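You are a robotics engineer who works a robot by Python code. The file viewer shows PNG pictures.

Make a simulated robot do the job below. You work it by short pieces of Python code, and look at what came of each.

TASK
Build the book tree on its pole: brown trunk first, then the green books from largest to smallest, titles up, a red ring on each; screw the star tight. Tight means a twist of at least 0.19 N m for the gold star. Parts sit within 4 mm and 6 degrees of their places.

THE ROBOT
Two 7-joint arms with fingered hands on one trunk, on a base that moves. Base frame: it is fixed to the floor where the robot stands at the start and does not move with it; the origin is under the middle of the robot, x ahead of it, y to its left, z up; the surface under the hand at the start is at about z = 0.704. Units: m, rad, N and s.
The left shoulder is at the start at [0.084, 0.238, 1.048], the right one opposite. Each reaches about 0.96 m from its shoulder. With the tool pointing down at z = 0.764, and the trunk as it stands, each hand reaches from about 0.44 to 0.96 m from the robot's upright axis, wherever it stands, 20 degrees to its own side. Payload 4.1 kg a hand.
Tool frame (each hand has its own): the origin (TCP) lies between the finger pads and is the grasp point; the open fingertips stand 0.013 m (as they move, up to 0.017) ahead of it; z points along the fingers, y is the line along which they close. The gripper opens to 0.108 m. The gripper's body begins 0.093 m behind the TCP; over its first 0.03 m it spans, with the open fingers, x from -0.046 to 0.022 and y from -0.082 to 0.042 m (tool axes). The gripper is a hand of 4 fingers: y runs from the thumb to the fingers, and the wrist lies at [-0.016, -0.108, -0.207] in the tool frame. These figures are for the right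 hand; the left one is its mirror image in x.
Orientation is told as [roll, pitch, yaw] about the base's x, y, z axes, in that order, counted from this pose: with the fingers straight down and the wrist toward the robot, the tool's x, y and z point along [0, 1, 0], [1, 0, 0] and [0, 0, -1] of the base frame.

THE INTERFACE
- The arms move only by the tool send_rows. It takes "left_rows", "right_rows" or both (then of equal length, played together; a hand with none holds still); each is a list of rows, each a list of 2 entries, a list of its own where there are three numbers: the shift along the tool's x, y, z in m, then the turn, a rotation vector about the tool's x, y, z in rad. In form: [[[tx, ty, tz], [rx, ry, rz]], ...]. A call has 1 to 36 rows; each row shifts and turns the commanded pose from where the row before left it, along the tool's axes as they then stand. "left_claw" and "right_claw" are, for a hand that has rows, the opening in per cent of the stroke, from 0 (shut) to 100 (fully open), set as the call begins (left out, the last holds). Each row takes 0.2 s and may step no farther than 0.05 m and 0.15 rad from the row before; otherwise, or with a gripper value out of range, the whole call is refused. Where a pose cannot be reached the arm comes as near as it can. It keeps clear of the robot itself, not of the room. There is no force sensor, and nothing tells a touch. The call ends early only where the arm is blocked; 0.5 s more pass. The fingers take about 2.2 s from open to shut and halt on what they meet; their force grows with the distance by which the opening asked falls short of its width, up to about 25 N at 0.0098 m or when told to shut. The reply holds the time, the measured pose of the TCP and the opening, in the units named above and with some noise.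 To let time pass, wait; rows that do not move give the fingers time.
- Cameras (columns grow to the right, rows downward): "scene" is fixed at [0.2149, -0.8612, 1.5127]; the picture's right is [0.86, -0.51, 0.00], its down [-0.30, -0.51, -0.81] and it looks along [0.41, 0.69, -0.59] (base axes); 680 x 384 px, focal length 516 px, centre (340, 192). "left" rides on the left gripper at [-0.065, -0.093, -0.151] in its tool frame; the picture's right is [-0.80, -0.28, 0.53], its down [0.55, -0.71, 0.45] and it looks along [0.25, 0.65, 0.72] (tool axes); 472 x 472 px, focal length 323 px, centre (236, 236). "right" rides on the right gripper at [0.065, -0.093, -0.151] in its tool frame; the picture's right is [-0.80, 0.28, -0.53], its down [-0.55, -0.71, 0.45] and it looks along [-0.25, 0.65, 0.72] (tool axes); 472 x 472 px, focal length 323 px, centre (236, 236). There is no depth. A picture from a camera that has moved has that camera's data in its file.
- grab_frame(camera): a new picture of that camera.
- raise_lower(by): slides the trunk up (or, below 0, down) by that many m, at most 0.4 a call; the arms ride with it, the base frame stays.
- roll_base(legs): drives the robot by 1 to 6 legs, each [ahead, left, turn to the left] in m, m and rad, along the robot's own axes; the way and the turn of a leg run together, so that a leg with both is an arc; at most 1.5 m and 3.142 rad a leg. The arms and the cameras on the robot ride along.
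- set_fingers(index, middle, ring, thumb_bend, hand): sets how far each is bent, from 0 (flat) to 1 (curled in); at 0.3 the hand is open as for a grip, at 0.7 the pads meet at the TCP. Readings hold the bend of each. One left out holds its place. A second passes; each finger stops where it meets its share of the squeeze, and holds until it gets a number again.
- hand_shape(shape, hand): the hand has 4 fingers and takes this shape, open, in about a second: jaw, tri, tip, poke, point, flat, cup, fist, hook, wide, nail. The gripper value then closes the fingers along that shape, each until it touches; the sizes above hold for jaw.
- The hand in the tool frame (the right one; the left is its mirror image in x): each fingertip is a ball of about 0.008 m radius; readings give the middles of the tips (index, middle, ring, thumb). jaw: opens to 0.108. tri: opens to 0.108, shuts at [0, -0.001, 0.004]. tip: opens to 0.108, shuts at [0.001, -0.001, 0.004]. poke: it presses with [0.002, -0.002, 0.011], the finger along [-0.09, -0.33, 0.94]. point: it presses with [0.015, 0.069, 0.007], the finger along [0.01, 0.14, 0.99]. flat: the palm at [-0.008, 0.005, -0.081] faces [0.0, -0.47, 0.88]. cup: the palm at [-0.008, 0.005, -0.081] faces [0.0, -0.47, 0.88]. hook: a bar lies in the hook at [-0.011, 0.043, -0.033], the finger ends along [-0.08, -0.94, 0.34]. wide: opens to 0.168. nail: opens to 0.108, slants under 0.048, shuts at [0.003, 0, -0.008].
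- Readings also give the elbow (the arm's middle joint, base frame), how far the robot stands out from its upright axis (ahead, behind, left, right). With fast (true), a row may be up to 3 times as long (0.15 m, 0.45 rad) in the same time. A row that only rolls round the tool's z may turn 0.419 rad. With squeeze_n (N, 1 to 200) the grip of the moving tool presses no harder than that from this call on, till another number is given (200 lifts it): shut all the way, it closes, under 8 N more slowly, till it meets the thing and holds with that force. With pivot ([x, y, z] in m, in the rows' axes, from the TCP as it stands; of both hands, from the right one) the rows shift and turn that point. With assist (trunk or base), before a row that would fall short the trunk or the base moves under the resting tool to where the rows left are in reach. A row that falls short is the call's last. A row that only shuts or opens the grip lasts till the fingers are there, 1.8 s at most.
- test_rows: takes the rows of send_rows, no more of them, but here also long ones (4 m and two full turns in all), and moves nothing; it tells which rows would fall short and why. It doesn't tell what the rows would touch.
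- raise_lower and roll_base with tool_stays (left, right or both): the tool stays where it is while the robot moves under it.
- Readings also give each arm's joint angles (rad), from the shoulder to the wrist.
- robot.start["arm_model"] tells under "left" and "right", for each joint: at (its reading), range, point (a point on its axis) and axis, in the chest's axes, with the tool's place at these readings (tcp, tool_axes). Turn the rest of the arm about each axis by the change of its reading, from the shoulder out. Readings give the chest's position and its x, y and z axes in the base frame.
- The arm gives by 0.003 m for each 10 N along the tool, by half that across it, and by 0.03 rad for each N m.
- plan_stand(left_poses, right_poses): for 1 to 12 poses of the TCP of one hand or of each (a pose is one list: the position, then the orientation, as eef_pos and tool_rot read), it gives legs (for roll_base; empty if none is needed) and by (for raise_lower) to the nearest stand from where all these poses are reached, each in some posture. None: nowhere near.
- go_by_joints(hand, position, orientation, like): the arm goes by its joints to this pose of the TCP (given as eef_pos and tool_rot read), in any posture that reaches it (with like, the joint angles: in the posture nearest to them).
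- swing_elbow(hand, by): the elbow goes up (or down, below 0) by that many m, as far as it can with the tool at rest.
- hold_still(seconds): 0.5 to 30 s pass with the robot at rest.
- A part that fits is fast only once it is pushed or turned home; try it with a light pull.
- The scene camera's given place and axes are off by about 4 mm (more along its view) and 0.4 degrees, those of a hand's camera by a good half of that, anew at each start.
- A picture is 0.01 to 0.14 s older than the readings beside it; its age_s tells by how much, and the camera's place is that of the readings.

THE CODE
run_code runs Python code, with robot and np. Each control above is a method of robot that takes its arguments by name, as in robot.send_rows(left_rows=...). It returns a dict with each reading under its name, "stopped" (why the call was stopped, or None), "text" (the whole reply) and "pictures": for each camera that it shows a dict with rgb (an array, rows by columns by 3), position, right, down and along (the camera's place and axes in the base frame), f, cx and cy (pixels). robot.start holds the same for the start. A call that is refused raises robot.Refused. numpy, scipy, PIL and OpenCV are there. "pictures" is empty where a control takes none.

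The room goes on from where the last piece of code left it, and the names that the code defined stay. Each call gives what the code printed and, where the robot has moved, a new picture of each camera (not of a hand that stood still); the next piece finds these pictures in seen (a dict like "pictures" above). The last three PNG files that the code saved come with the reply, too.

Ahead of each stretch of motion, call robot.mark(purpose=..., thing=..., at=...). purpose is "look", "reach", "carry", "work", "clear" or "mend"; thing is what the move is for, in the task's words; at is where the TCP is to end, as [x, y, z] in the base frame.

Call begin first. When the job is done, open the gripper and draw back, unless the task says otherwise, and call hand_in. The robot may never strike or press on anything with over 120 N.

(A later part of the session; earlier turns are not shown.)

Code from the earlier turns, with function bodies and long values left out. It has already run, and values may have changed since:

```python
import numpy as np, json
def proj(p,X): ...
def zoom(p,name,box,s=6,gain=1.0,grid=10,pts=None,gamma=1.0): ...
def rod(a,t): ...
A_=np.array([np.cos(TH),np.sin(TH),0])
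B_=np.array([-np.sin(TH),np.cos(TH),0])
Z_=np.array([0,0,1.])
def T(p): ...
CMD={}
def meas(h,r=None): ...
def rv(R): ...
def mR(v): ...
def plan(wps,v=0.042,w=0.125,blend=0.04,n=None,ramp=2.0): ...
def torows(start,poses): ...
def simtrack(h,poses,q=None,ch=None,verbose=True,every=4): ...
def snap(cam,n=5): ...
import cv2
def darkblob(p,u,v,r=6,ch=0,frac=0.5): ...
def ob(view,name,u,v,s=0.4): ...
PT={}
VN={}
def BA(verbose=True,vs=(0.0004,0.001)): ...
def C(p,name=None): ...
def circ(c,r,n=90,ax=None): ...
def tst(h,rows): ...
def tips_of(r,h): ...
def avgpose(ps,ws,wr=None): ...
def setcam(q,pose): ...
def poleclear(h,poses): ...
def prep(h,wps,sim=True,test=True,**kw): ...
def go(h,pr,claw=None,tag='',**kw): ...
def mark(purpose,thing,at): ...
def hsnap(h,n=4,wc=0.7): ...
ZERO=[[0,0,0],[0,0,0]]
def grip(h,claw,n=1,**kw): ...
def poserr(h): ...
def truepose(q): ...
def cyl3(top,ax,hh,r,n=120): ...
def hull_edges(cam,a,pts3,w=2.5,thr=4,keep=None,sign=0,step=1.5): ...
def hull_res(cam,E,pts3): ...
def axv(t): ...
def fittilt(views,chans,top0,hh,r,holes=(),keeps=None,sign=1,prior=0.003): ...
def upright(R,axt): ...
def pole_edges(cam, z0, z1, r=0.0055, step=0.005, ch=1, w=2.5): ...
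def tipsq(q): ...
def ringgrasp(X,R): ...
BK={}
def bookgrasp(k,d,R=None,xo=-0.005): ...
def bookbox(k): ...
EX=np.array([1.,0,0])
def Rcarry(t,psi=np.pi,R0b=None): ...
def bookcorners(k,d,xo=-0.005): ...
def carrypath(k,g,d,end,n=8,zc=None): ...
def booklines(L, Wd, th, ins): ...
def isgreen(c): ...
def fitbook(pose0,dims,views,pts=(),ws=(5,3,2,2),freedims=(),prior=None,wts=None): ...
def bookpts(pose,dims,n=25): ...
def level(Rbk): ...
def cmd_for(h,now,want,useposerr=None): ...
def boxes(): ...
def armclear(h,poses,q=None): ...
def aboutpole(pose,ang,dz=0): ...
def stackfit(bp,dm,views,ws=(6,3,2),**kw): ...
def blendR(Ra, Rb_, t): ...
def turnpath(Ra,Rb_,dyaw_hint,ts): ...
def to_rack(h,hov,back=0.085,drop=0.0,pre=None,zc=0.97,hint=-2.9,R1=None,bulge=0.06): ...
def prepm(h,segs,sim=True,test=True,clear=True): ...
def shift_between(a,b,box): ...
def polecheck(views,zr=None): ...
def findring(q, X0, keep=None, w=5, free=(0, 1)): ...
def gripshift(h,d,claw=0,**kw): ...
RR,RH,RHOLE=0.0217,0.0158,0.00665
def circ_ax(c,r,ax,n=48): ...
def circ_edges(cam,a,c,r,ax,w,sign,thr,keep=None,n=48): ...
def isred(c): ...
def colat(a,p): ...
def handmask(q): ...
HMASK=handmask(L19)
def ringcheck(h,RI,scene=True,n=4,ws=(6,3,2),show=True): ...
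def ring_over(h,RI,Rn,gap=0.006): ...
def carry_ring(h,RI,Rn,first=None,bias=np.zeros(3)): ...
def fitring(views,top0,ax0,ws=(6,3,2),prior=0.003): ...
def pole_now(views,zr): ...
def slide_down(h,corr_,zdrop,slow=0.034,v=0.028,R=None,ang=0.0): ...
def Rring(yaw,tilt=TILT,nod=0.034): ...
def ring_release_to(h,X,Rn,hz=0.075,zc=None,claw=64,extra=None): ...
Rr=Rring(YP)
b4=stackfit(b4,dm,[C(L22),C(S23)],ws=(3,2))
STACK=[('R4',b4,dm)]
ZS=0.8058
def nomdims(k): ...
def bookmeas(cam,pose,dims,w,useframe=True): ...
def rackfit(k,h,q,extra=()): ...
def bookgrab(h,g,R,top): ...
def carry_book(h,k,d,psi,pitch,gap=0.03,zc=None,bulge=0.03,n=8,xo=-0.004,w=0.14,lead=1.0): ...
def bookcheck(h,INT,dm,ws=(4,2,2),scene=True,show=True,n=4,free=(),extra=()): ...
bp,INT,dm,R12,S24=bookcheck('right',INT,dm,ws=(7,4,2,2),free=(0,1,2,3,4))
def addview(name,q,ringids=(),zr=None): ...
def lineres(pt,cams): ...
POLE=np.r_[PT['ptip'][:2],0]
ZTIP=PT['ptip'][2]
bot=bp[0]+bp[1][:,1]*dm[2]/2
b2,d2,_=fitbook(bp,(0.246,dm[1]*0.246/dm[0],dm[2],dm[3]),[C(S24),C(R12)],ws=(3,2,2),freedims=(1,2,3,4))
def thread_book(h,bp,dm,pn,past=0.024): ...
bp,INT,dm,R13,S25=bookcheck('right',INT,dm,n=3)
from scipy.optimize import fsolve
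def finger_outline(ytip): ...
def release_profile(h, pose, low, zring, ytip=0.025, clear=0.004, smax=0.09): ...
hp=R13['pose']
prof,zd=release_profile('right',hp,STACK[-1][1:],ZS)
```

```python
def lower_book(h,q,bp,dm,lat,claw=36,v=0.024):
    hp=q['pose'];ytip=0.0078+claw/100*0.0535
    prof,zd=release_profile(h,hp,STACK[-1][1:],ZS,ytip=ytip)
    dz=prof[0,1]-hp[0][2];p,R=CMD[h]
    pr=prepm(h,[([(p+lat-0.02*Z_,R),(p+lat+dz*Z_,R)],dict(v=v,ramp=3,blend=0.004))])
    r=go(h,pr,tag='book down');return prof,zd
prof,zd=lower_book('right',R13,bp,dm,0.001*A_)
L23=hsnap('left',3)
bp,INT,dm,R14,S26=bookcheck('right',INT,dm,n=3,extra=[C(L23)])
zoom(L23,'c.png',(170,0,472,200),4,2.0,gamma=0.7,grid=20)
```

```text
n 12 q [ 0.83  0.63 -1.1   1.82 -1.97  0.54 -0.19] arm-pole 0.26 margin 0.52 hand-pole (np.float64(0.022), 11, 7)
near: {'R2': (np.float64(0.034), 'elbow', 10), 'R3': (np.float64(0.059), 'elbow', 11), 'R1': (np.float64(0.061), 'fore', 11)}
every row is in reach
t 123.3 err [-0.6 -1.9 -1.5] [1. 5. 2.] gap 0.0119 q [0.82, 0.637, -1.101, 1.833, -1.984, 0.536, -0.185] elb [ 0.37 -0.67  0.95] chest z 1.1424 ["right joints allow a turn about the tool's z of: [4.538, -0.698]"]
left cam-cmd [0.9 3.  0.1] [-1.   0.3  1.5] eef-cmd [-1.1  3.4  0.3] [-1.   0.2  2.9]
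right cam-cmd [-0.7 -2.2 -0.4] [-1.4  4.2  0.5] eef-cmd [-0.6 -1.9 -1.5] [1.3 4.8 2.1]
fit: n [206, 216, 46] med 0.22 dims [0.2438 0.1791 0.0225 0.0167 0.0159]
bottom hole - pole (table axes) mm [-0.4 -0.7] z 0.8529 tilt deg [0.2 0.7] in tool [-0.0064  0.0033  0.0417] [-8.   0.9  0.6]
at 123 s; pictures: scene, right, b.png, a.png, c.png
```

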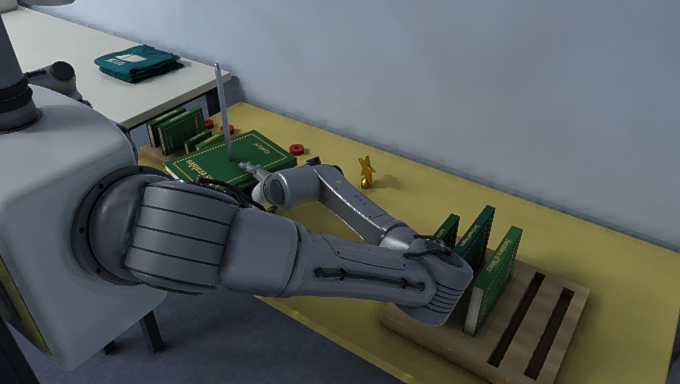

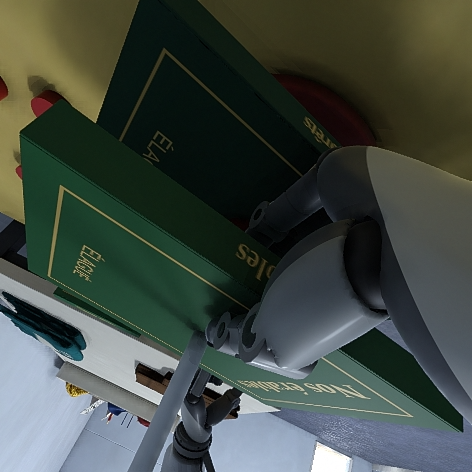

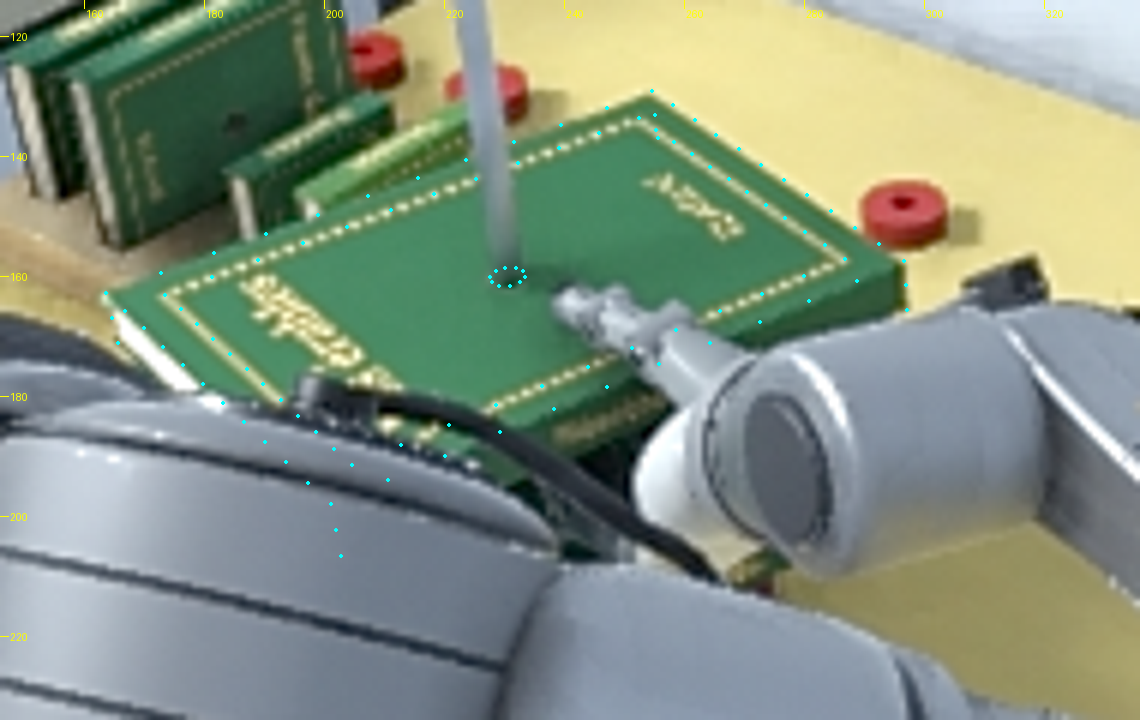

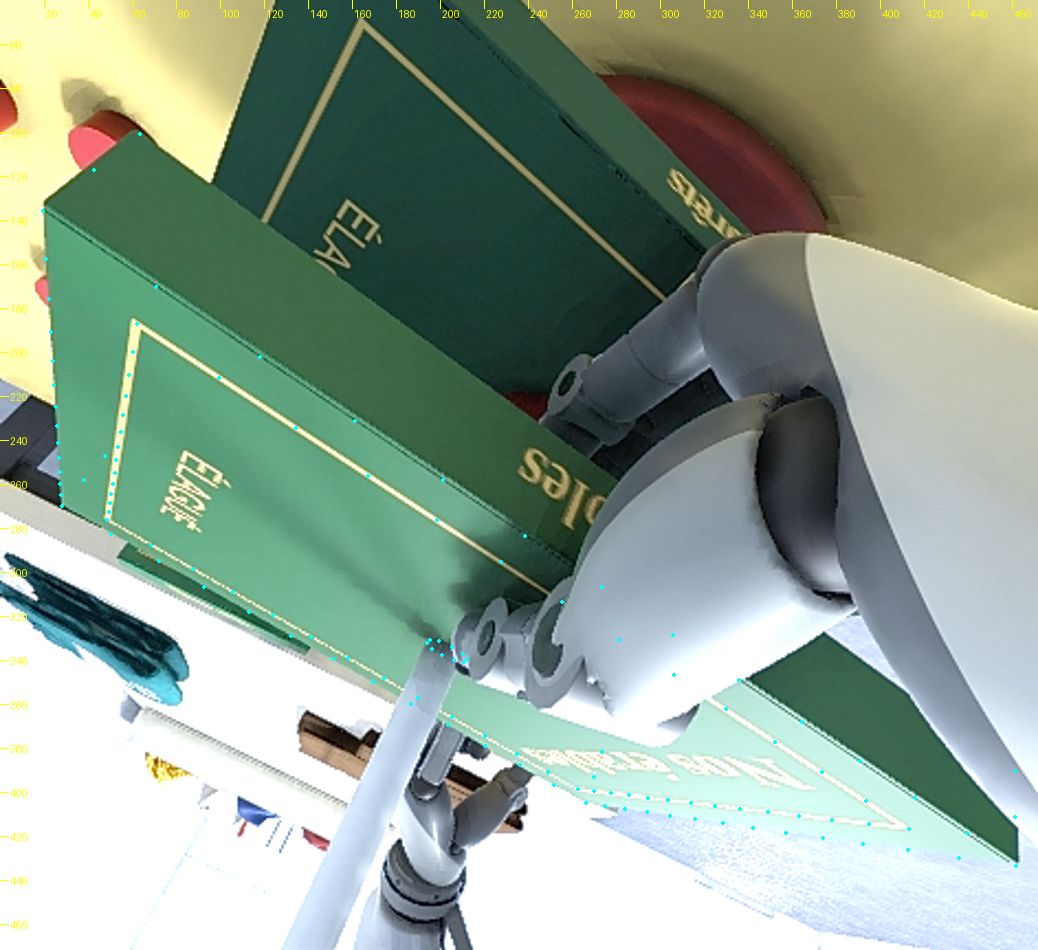

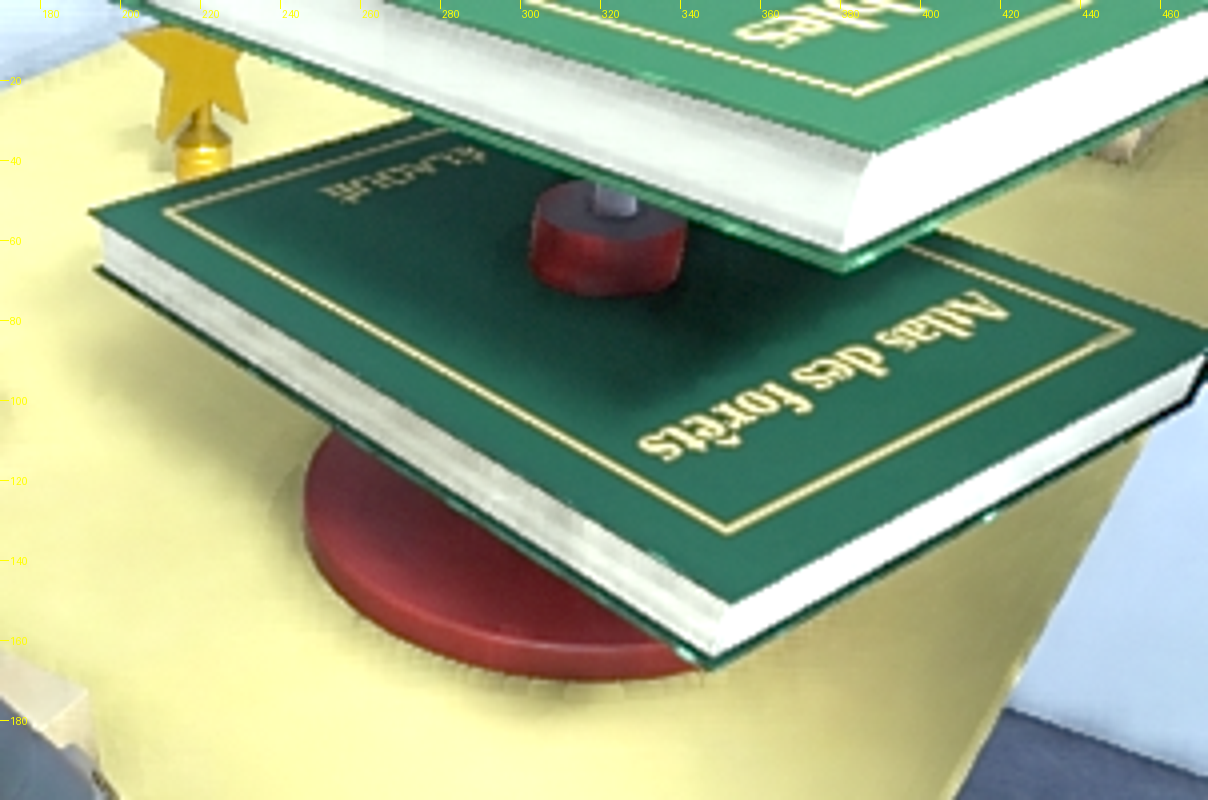

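```python
def release_book(h,prof,zd,thing,claw=36):
    p,R=CMD[h];mark('clear',thing,p-0.09*zd)
    r=grip(h,claw)
    send=prof[np.argmax(prof[:,2]<prof[0,2]-0.022),0]
    ss=[0.006,0.018,0.030]+list(np.arange(0.039,send,0.008))+[send]
    ss=[s for s in ss if s<=send]
    zz=[np.interp(s-0.002,prof[:,0],prof[:,1])-prof[0,1] for s in ss]
    ps=[(p-s*zd+z*Z_,R) for s,z in zip(ss,zz)];ps+=[(ps[-1][0]-0.008*zd,R),(ps[-1][0]-0.02*zd,R)]
    print('out path',[(round(s*1000),round(z*1000)) for s,z in zip(ss,zz)])
    return ps
def out_and_on(h,ps,hov,zc=0.99,hint=-2.9,R1=None,bulge=0.06,w=0.14):
    wps=to_rack(h,hov,pre=ps[-1:],zc=zc,hint=hint,R1=R1,bulge=bulge)[1:]
    poses=ps+plan([ps[-1]]+wps,w=w,blend=0.03,ramp=1.5);rows=torows(CMD[h],poses)
    q,w_,m=simtrack(h,poses,verbose=False);print('n',len(rows),'q',q.round(2),'margin %.2f'%m,'hand-pole',poleclear(h,poses));armclear(h,poses)
    if len(rows)<=36:
        tx=tst(h,rows)['text'].split('\n')[0];print(tx);assert tx.startswith('every')
    return poses,rows
ps=release_book('right',prof,zd,'second largest green book')
L24=hsnap('left',3);S27=snap('scene',3)
b5=stackfit((bp[0]-0.009*Z_,bp[1]),dm,[C(L24),C(S27)])
b4=stackfit(b4,STACK[0][2],[C(L24)],ws=(3,2))
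tb={n:T(PT[n]) for n in PT}
BK['R2']['c'][1]=(tb['R2nl'][1]+tb['R2nr'][1])/2+0.0009;BK['R2']['top']=0.8746;BK['R2']['W']=0.162;print(BK['R2'])
D_=0.035;g=bookgrasp('R2',D_)
pr=out_and_on('right',ps,g+(D_+0.025)*Z_,zc=0.97)
```

```text
t 125.0 err [-1.7 -2.3 -0.4] [-5.  5.  0.] gap 0.0458 q [0.822, 0.641, -1.1, 1.836, -1.986, 0.543, -0.18] elb [ 0.37 -0.67  0.95] chest z 1.1424 ["right joints allow a turn about the tool's z of: [4.538, -0.698]"]
out path [(6, 0), (18, 0), (30, 0), (39, -1), (47, -5), (55, -10), (63, -15), (70, -19)]
left cam-cmd [ 1.1  3.  -0. ] [-1.1  0.3  1.5] eef-cmd [-1.   3.3  0.2] [-1.   0.2  2.9]
fit: n [62, 189] med 0.30 dims [0.2438 0.1791 0.0225 0.0167 0.0159]
centre - pole mm [-13.  -15.8] bottom 0.8457 top 0.8682 tilt [3.6 4. ]
fit: n [182] med 0.36 dims [0.2695 0.2023 0.0196 0.0183 0.0192]
centre - pole mm [ 1.7 -6.6] bottom 0.7689 top 0.7885 tilt [-0.5  0.3]
{'c': array([ 0.5864, -0.6469,  0.8743]), 'L': np.float64(0.22017161279842085), 'th': np.float64(0.0183402296717875), 'top': 0.8746, 'W': 0.162}
n 36 q [ 0.83  1.26 -0.83  1.28 -1.04  1.42  1.65] margin 0.21 hand-pole (np.float64(0.028), 0, 7)
near: {'R2': (np.float64(0.033), 'fore', 7), 'R3': (np.float64(0.061), 'elbow', 0), 'R1': (np.float64(0.049), 'fore', 9)}
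every row is in reach
at 125 s; pictures: scene, right
```

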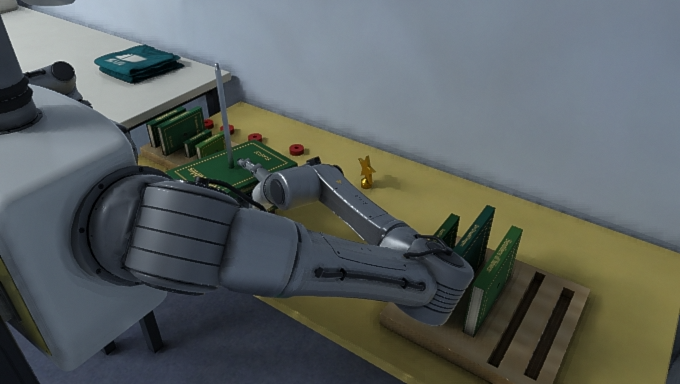

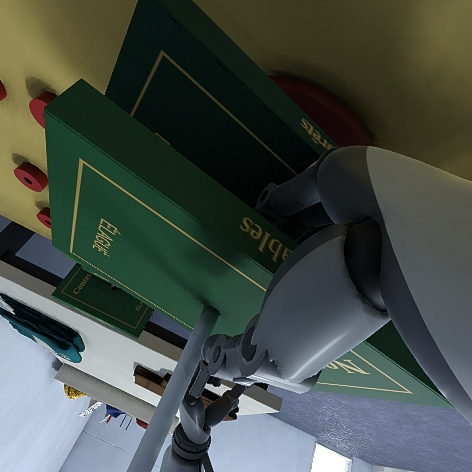

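```python
R15=hsnap('right',3)
def search_on_pole(bp,dm,views,zs,tilts):
    best=None
    for z in zs:
        for a in tilts:
            pp=(np.r_[POLE[:2],z],level(bp[1])@rod(EX,a));n_=sum(len(bookmeas(v,pp,dm,2.5)) for v in views)
            if best is None or n_>best[0]:best=(n_,pp,z,a)
    print('search',best[0],best[2],best[3]);return best[1]
p0=search_on_pole(bp,dm,[C(R15),C(S27)],np.arange(0.835,0.86,0.003),np.arange(-0.2,0.01,0.025))
b5=stackfit(p0,dm,[C(R15),C(S27),C(L24)],ws=(4,2,2))
polecheck([C(S27)],[(0.9,1.08)])
zoom(S27,'b.png',(150,50,330,210),6,1.6,gamma=0.7,grid=20,pts=proj(C(S27),np.vstack([bookpts(b5,dm,12),PT['ptip']])))
zoom(L24,'c.png',(170,0,472,200),4,2.0,gamma=0.7,grid=20)
```

```text
right cam-cmd [-1.  -2.9 -0.6] [-5.8  6.9  0.8] eef-cmd [-1.7 -2.3 -0.4] [-4.8  5.3  0.2]
search 308 0.844 -0.07500000000000004
fit: n [135, 187, 107] med 0.37 dims [0.2438 0.1791 0.0225 0.0167 0.0159]
centre - pole mm [0.3 0.1] bottom 0.8337 top 0.8561 tilt [2.3 4. ]
scene n 23 lateral -0.5 mm (sd 0.5) along [-0.76  0.65]
at 125 s; pictures: b.png, c.png
```

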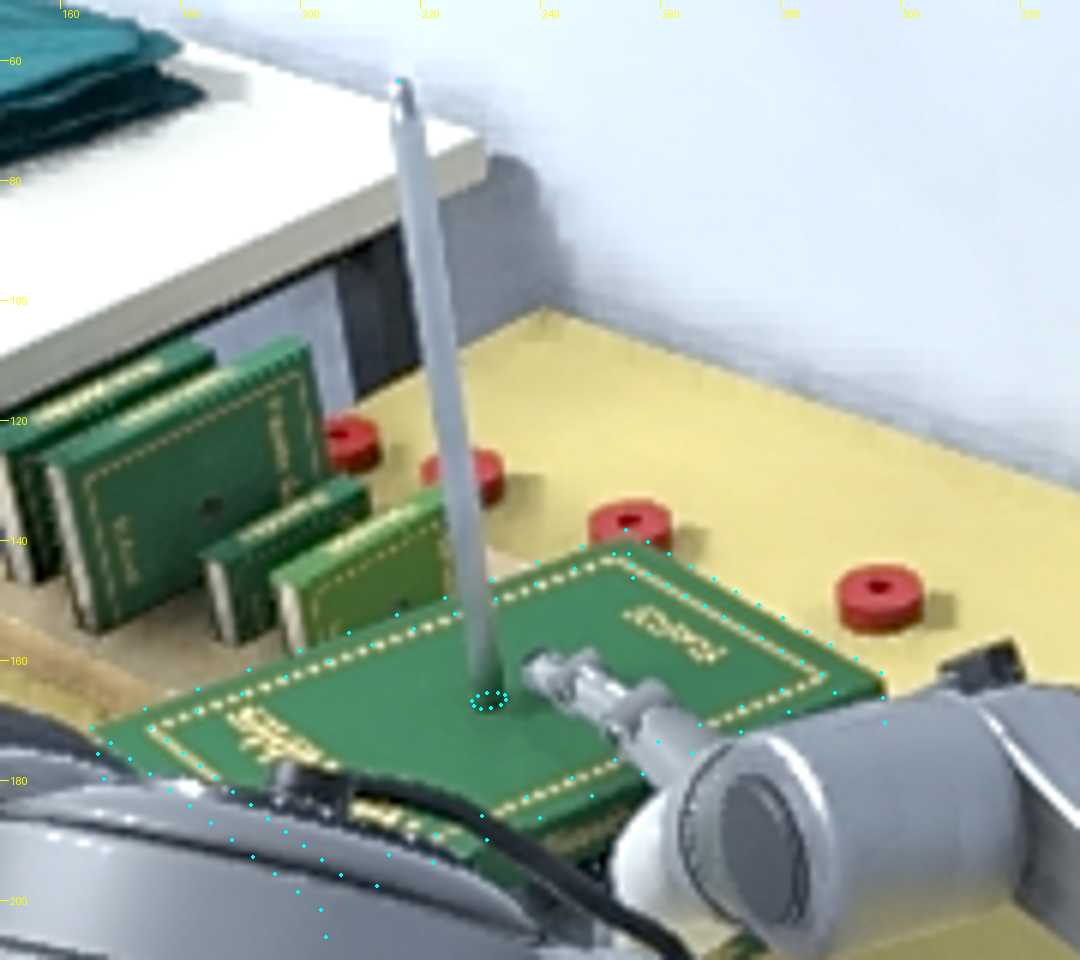

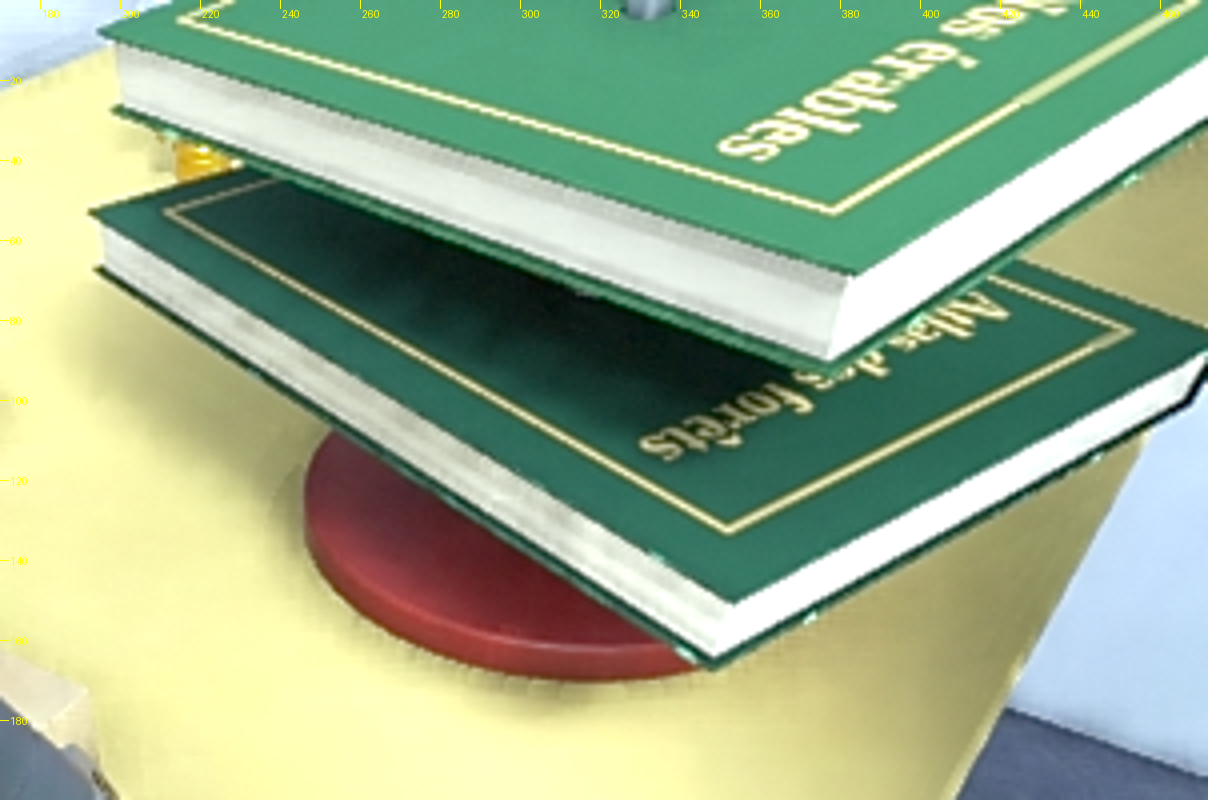

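```python
def go_split(h,pr,k,mark2,claw2=None,tag=''):
    poses,rows=pr
    go(h,(poses[:k],rows[:k]),tag=tag+' out');mark(*mark2);return go(h,(poses[k:],rows[k:]),claw=claw2,tag=tag)
r=go_split('right',pr,len(ps),('reach','third largest green book',g),claw2=29,tag='to R2')
L25=hsnap('left',3);S28=snap('scene',3);R16=hsnap('right',3)
b5=stackfit((np.r_[POLE[:2],ZS+dm[2]/2],level(b5[1])),dm,[C(L25),C(S28),C(R16)],ws=(6,3,2))
zoom(L25,'c.png',(170,0,472,200),4,2.0,gamma=0.7,grid=20,pts=proj(C(L25),bookpts(b5,dm,12)))
zoom(R16,'a.png',(60,150,420,472),3,2.2,gamma=0.7,grid=20,pts=proj(C(R16),np.vstack([bookbox('R2'),tipsq(R16)])))
```

```text
t 127.7 err [-1.8  0.  -0.2] [-2.  5.  2.] gap 0.0383 q [0.733, 0.86, -1.159, 1.923, -1.778, 0.4, -0.421] elb [ 0.32 -0.74  0.96] chest z 1.1421 ["right joints allow a turn about the tool's z of: [4.363, -3.665]"]
t 133.9 err [-2.8 -0.3 -0.7] [-4.  4. -2.] gap 0.0286 q [0.771, 1.23, -0.728, 1.295, -1.101, 1.452, 1.679] elb [ 0.27 -0.83  1.08] chest z 1.1447 ["right joints allow a turn about the tool's z of: [1.047, -4.887]"]
left cam-cmd [-0.2  2.1  0.4] [-1.6  1.4  1.3] eef-cmd [-0.9  2.8  0.6] [-1.   0.2  1.9]
right cam-cmd [-2.8 -0.2  1. ] [-5.5  4.8 -3. ] eef-cmd [-2.8 -0.3 -0.7] [-3.9  3.7 -1.8]
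fit: n [196, 181, 141] med 0.18 dims [0.2438 0.1791 0.0225 0.0167 0.0159]
centre - pole mm [-0.6 -0.3] bottom 0.8067 top 0.8291 tilt [-0.  0.]
at 134 s; pictures: scene, right, c.png, a.png
```

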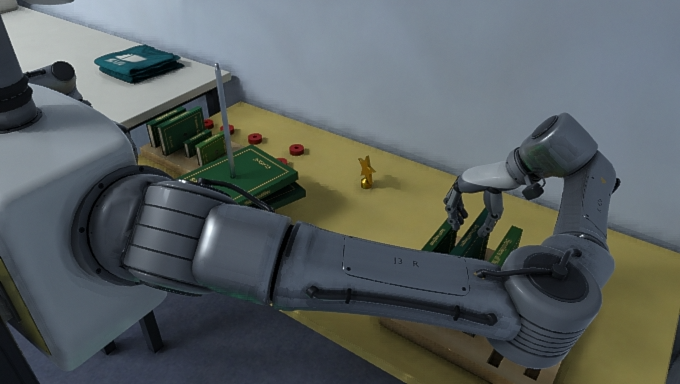

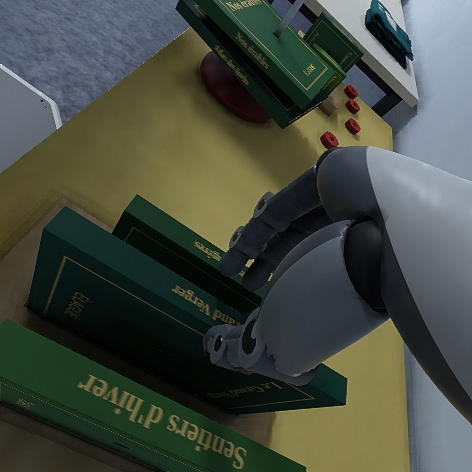

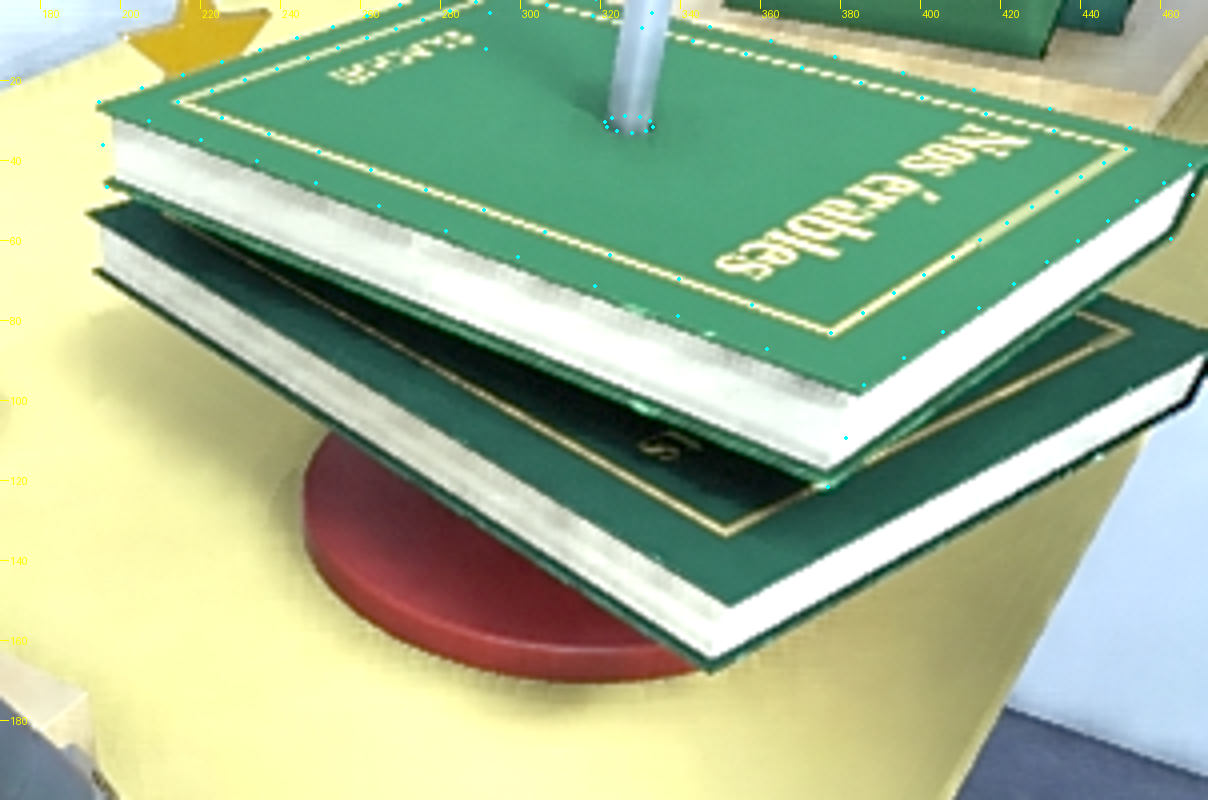

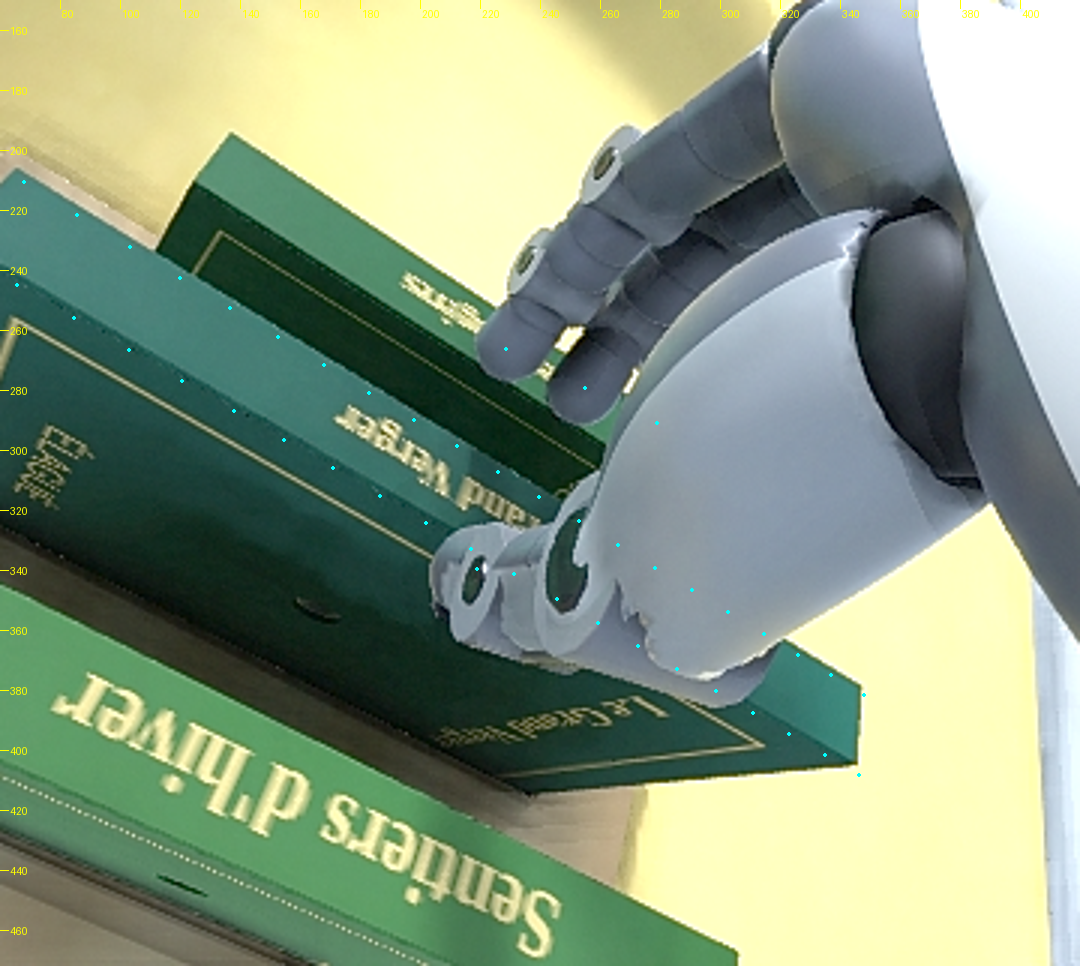

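```python
STACK.append(('R5',b5,dm));ZS=0.8287
def ring_pick(h,X0,R,q,zoff=0.0,sq=10):
    X=findring(q,X0)
    if X is None or np.linalg.norm(X-X0)>0.004: print('CHECK');return None
    X=(X+np.r_[X0[:2],0.7182])/2;err=q['pose'][0]-CMD[h][0]
    g_=ringgrasp(X,R)-0.7*err+zoff*Z_;mark('reach','red ring',g_)
    go(h,prep(h,[(g_,R)],v=0.022,ramp=2,sim=False,test=False),tag='at ring')
    q2=hsnap(h,2);print('tips z',tipsq(q2)[[0,3],2]);X2=findring(q2,X)
    if poserr(h)>0.004 or X2 is None or np.linalg.norm(X2-X)>0.004: 
        print('CHECK');return None
    r=grip(h,0,squeeze_n=sq);print(r[h+'_fingertips'][0],r[h+'_fingertips'][3])
    q3=hsnap(h,3);X3=findring(q3,X2,w=7);hp=q3['pose'];RI=(hp[1].T@(X3-hp[0]),hp[1].T@Z_);print('in tool',RI[0])
    zoom(q3,'a.png',(170,230,320,400),4.5,1.8,gamma=0.7,grid=20,pts=proj(C(q3),np.vstack([circ(X3,RR,24),tipsq(q3)])))
    return RI
RI=ring_pick('left',PT['r2'],Rr,L25)
```

```text
ring at [0.2846 0.369 ] moved mm [ 0.5 -0.2] n 54 med 0.09
t 136.2 err [ 0.1 -0.1  0.1] [-1.  0.  2.] gap 0.0698 q [-0.086, 1.164, -0.075, 1.646, 1.946, -1.225, -0.572] elb [0.08 0.33 0.98] chest z 1.1447 ["left joints allow a turn about the tool's z of: [2.443, -3.316]"]
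left cam-cmd [ 1.4 -0.7 -1. ] [ 0.2 -0.2  2.9] eef-cmd [ 0.1 -0.1  0.1] [-1.   0.2  1.9]
tips z [0.7128 0.7131]
ring at [0.2841 0.3687] moved mm [-0.2 -0.4] n 109 med 0.12
t 136.9 err [-0.1 -0.1  0.1] [-1.  0.  3.] gap 0.0611 q [-0.087, 1.164, -0.075, 1.644, 1.946, -1.225, -0.572] elb [0.08 0.33 0.98] chest z 1.1447 ["left joints allow a turn about the tool's z of: [2.443, -3.316]"]
[0.0009, 0.034, 0.0045] [0.0038, -0.0395, 0.0034]
left cam-cmd [ 1.4 -0.6 -1.1] [0.1 0.3 3.1] eef-cmd [-0.1 -0.1  0.1] [-1.   0.2  2.9]
ring at [0.2842 0.3687] moved mm [ 0.1 -0. ] n 100 med 0.15
in tool [ 0.0002 -0.0013 -0.0011]
at 137 s; pictures: scene, left, a.png
```

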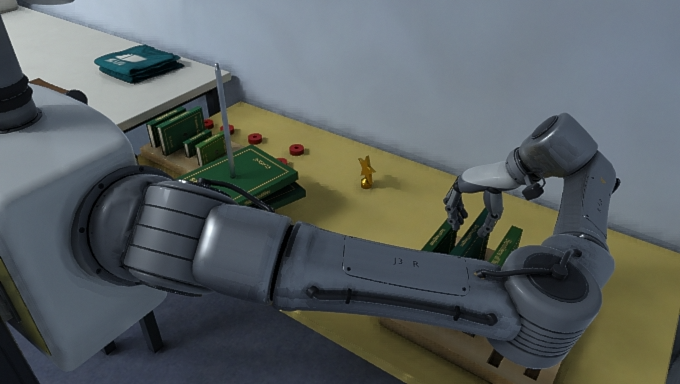

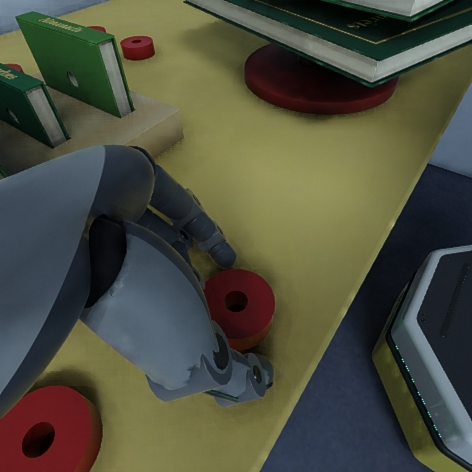

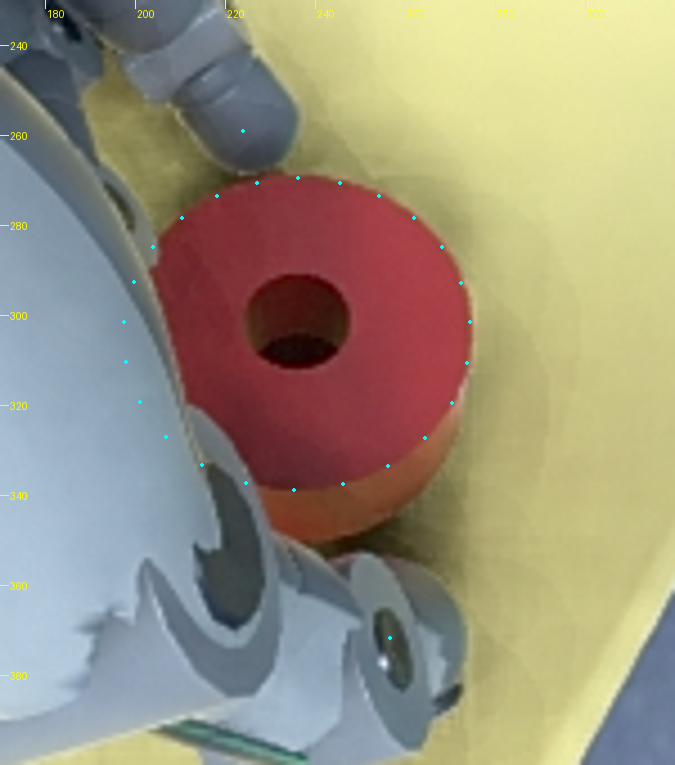

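```python
def ring_settled(h,X2,pose):
    q3=snap(h,3);setcam(q3,pose);X3=findring(q3,X2,w=12);RI=(pose[1].T@(X3-pose[0]),pose[1].T@Z_)
    tp=(tips_of(tst(h,[ZERO]),h)-CMD[h][0])@CMD[h][1];print('in tool',RI[0],'tips',tp[[0,3]].round(3))
    zoom(q3,'a.png',(170,230,320,400),4.5,1.8,gamma=0.7,grid=20,pts=proj(C(q3),circ(X3,RR,24)));return RI
RI=ring_settled('left',np.array([0.2842,0.3687,0.7182]),avgpose([meas('left'),CMD['left']],[1,1]))
```

```text
ring at [0.2839 0.3687] moved mm [-0.3  0. ] n 99 med 0.16
in tool [ 0.0003 -0.001  -0.0007] tips [[-0.001  0.034  0.003]
 [ 0.003 -0.039  0.003]]
at 137 s; pictures: scene, a.png
```

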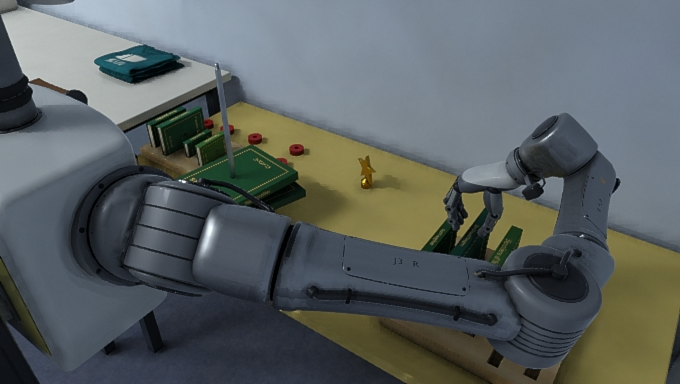

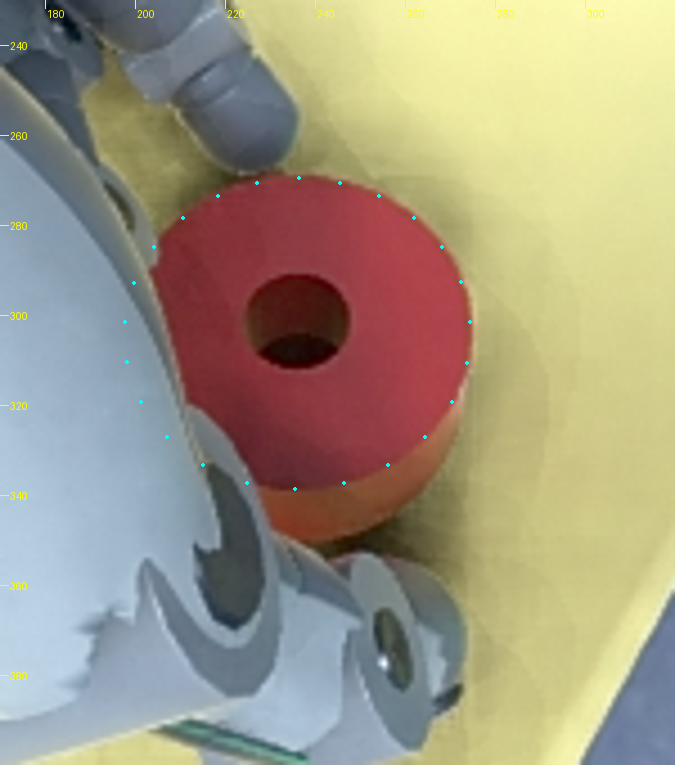

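```python
p,R=CMD['left'];ps=[(p+0.0007*Z_,R)]*7
r=go('left',(ps,torows(CMD['left'],ps)),claw=0,tag='grip');print(r['left_fingertips'])
q3=hsnap('left',3);X3=findring(q3,np.array([0.2842,0.3687,0.7182]),w=8);hp=q3['pose'];RI=(hp[1].T@(X3-hp[0]),hp[1].T@Z_);print('in tool',RI[0])
zoom(q3,'a.png',(170,230,320,400),4.5,1.8,gamma=0.7,grid=20,pts=proj(C(q3),np.vstack([circ(X3,RR,24),tipsq(q3)])))
```

```text
t 138.8 err [-0.1 -0.4 -0.2] [-1.  2.  3.] gap 0.0346 q [-0.087, 1.166, -0.075, 1.648, 1.946, -1.223, -0.569] elb [0.08 0.33 0.98] chest z 1.1447 ["left joints allow a turn about the tool's z of: [2.443, -3.316]"]
[[-0.0011, 0.0218, 0.0039], [0.0088, -0.0041, -0.0587], [0.0267, -0.0082, -0.0665], [0.0024, -0.0291, 0.0028]]
left cam-cmd [ 1.3 -0.9 -1.3] [0.3 1.3 3.1] eef-cmd [-0.1 -0.4 -0.2] [-0.5  2.2  2.9]
ring at [0.283  0.3688] moved mm [-1.2  0.1] n 71 med 0.09
in tool [ 0.0005 -0.0025 -0.0006]
at 139 s; pictures: scene, left, a.png
```

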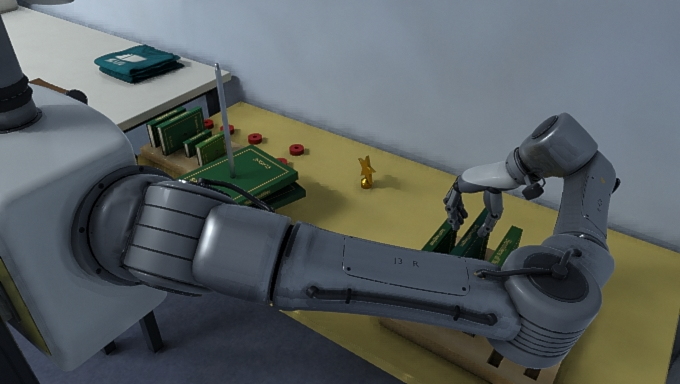

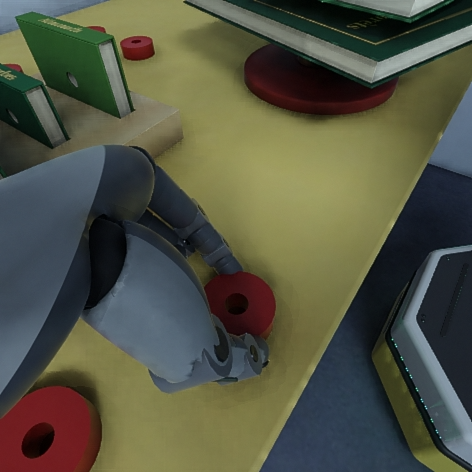

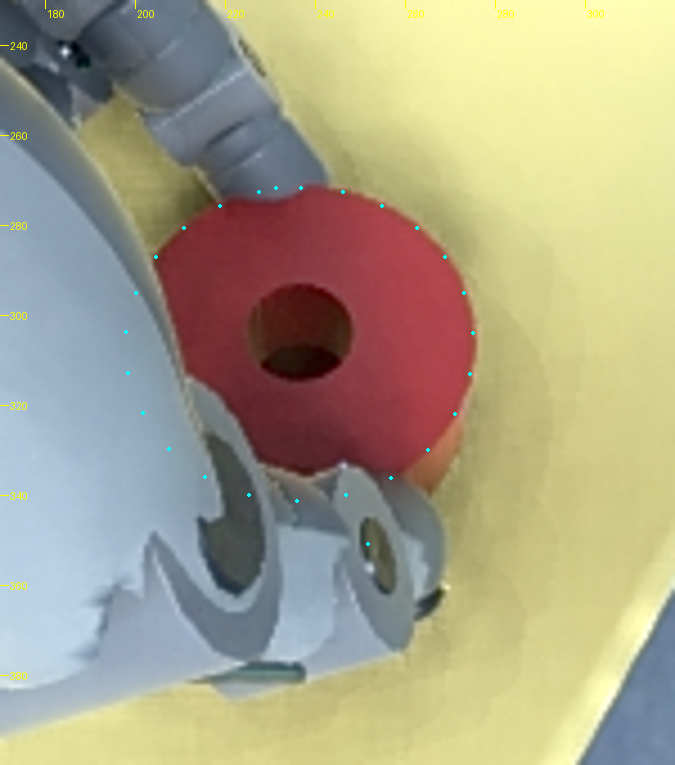

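```python
def setmask(q):
    global HMASK
    a=cv2.GaussianBlur(q['rgbf'].astype(np.float32),(0,0),0.8);m=((a[...,2]>1.0*a[...,1])&(a[...,0]<1.25*a[...,1])&(a[...,1]>18)).astype(np.uint8)
    m=cv2.morphologyEx(m,cv2.MORPH_OPEN,np.ones((3,3),np.uint8));HMASK=cv2.dilate(m,np.ones((7,7),np.uint8))>0
def ringcheck(h,RI,scene=True,n=4,ws=(5,3,2),show=True):
    q=hsnap(h,n);hp=q['pose'];vs=[C(q)];setmask(q);s_=None
    if scene:s_=snap('scene',n);vs.append(C(s_))
    top,ax=fitring(vs,hp[0]+hp[1]@RI[0],hp[1]@RI[1],ws=ws);RI=(hp[1].T@(top-hp[0]),hp[1].T@ax);bot=top-RH*ax
    print('bottom hole - pole mm',((T(bot)-T(POLE))[:2]*1000).round(1),'z %.4f'%bot[2],'tilt',np.degrees(T(ax)[:2]).round(1),'in tool',RI[0],RI[1].round(3))
    pts=np.vstack([circ_ax(top,RR,ax,30),circ_ax(top,RHOLE,ax,14),circ_ax(bot,RHOLE,ax,14),circ_ax(bot,RR,ax,30)])
    if show:
        zoom(q,'a.png',(180,240,310,400),4,1.8,gamma=0.7,grid=20,pts=proj(vs[0],pts))
        if scene:
            u=proj(vs[1],top);x0=int(u[0]-30);y0=int(max(0,u[1]-25));zoom(s_,'b.png',(x0,y0,x0+60,y0+60),9,1.6,gamma=0.7,grid=20,pts=proj(vs[1],pts))
    return (top,ax),RI,q,s_
def carry_ring(h,RI,Rn,via=None,bias=np.zeros(3),lift=0.07):
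    tg=ring_over(h,RI,Rn);tg=(tg[0]-bias,tg[1]);p0,R=CMD[h]
    pre=[(p0+z*Z_,R) for z in(0.003,0.010,0.024)]
    last=via[-1][0] if via else p0;d=(last-tg[0])*[1,1,0];u=d/np.linalg.norm(d)
    wps=[(p0+lift*Z_,R)]+(via or [])+[(tg[0]+0.13*u-0.005*Z_,tg[1]),(tg[0]+0.04*u+0.022*Z_,tg[1]),(tg[0]+0.008*Z_,tg[1]),tg]
    P_=plan([pre[-1]]+wps,v=0.04,blend=0.024,ramp=2.5);poses=pre+P_;rows=torows(CMD[h],poses)
    q,w,m=simtrack(h,poses,verbose=False);print('n',len(rows),'margin %.2f'%m,'arm-pole %.2f'%w,'hand-pole',poleclear(h,poses));armclear(h,poses)
    tx=tst(h,rows)['text'].split('\n')[0];assert tx.startswith('every'),tx
    mark('carry','red ring',np.r_[tg[0][:2],ZS+RH])
    return go(h,(poses,rows),tag='ring over')
r=carry_ring('left',RI,Rr)
rg,RI,L26,S29=ringcheck('left',RI)
pn=pole_now([C(S29),C(L26)],[(0.88,1.08),(0.85,1.0)])
```

```text
n 20 margin 0.38 arm-pole 0.24 hand-pole (np.float64(0.028), 19, 6)
near: {}
t 144.1 err [-0.3 -0.9 -0.1] [-1.  2. -2.] gap 0.0346 q [0.993, 1.237, -0.377, 2.155, 1.936, -1.272, 0.709] elb [0.3  0.29 1.14] chest z 1.1434 ["left joints allow a turn about the tool's z of: [2.094, -2.967]"]
left cam-cmd [ 1.1 -0.2  0. ] [-2.6  2.4 -1.1] eef-cmd [-0.3 -0.9 -0.1] [-1.1  1.7 -2. ]
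ring fit n [66, 48, 17, 56] med 0.12
bottom hole - pole mm [-0.3 -0.1] z 1.1144 tilt [0.5 0.9] in tool [ 0.0002 -0.0032 -0.0017] [-0.517 -0.04  -0.855]
scene n 26 lateral -0.6 mm (sd 0.3) along [-0.76  0.65]
left n 22 lateral 0.6 mm (sd 0.6) along [0.79 0.61]
pole shift (table axes) mm [ 0.8 -0. ]
at 144 s; pictures: scene, left, a.png, b.png
```

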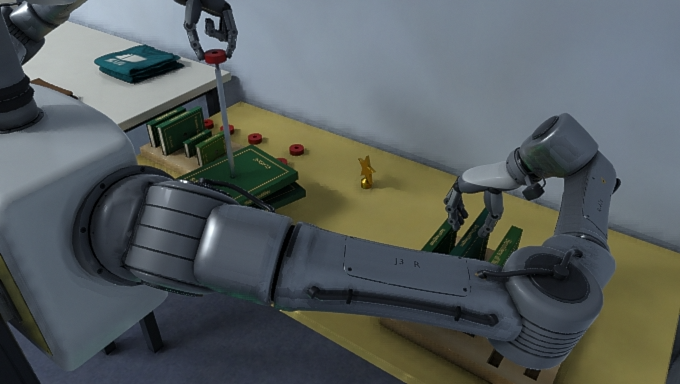

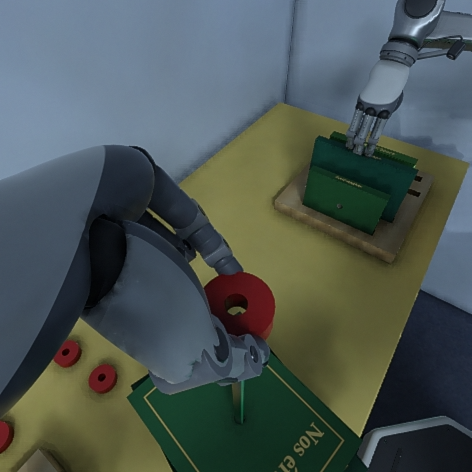

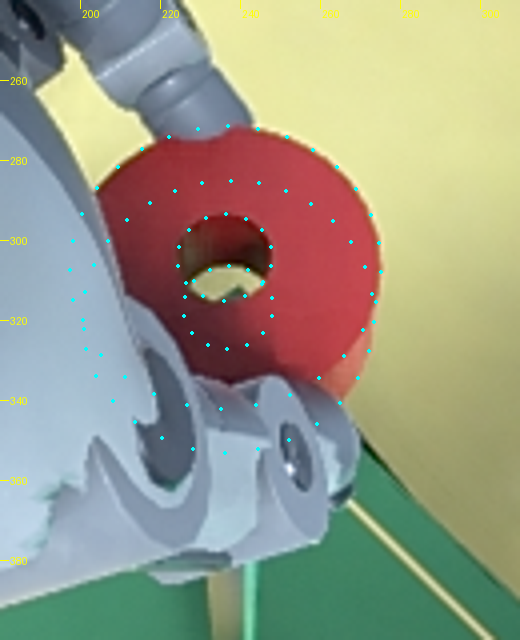

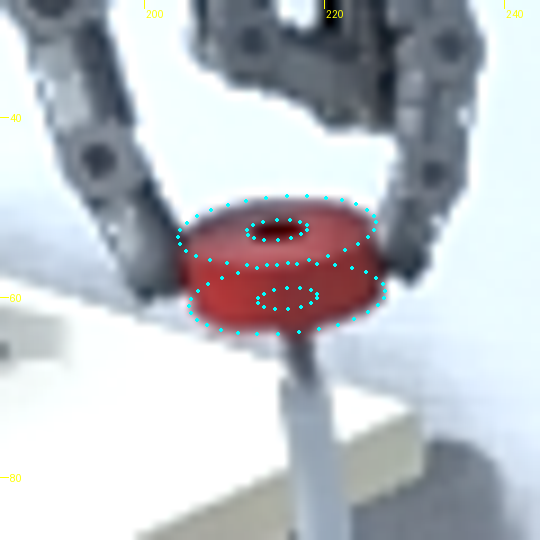

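```python
def ring_down(h,rg,RI,aim=None):
    bot=rg[0]-RH*rg[1];aim=POLE if aim is None else aim
    pr=slide_down(h,aim-bot,bot[2]-(ZS+0.002));tx=tst(h,pr[1])['text'].split('\n')[0];assert tx.startswith('every'),tx;armclear(h,pr[0])
    go(h,pr,tag='ring down');return ringcheck(h,RI,scene=False,ws=(4,2),n=3)
rg,RI,L27,_=ring_down('left',rg,RI)
```

```text
near: {}
t 148.2 err [-0.3 -0.3  0.5] [-1.  2. -2.] gap 0.0346 q [0.522, 1.073, -0.623, 2.155, 1.471, -0.965, 0.449] elb [0.25 0.29 0.99] chest z 1.1434 ["left joints allow a turn about the tool's z of: [3.316, -2.443]"]
left cam-cmd [ 0.9  1.5 -1.9] [-2.7  0.8 -0.7] eef-cmd [-0.3 -0.3  0.5] [-1.1  1.7 -2. ]
ring fit n [60, 36, 0] med 0.12
bottom hole - pole mm [0.2 1.5] z 0.8315 tilt [ 0.2 -0.3] in tool [-0.0003 -0.0036 -0.0028] [-0.535 -0.031 -0.845]
at 148 s; pictures: scene, left, a.png
```

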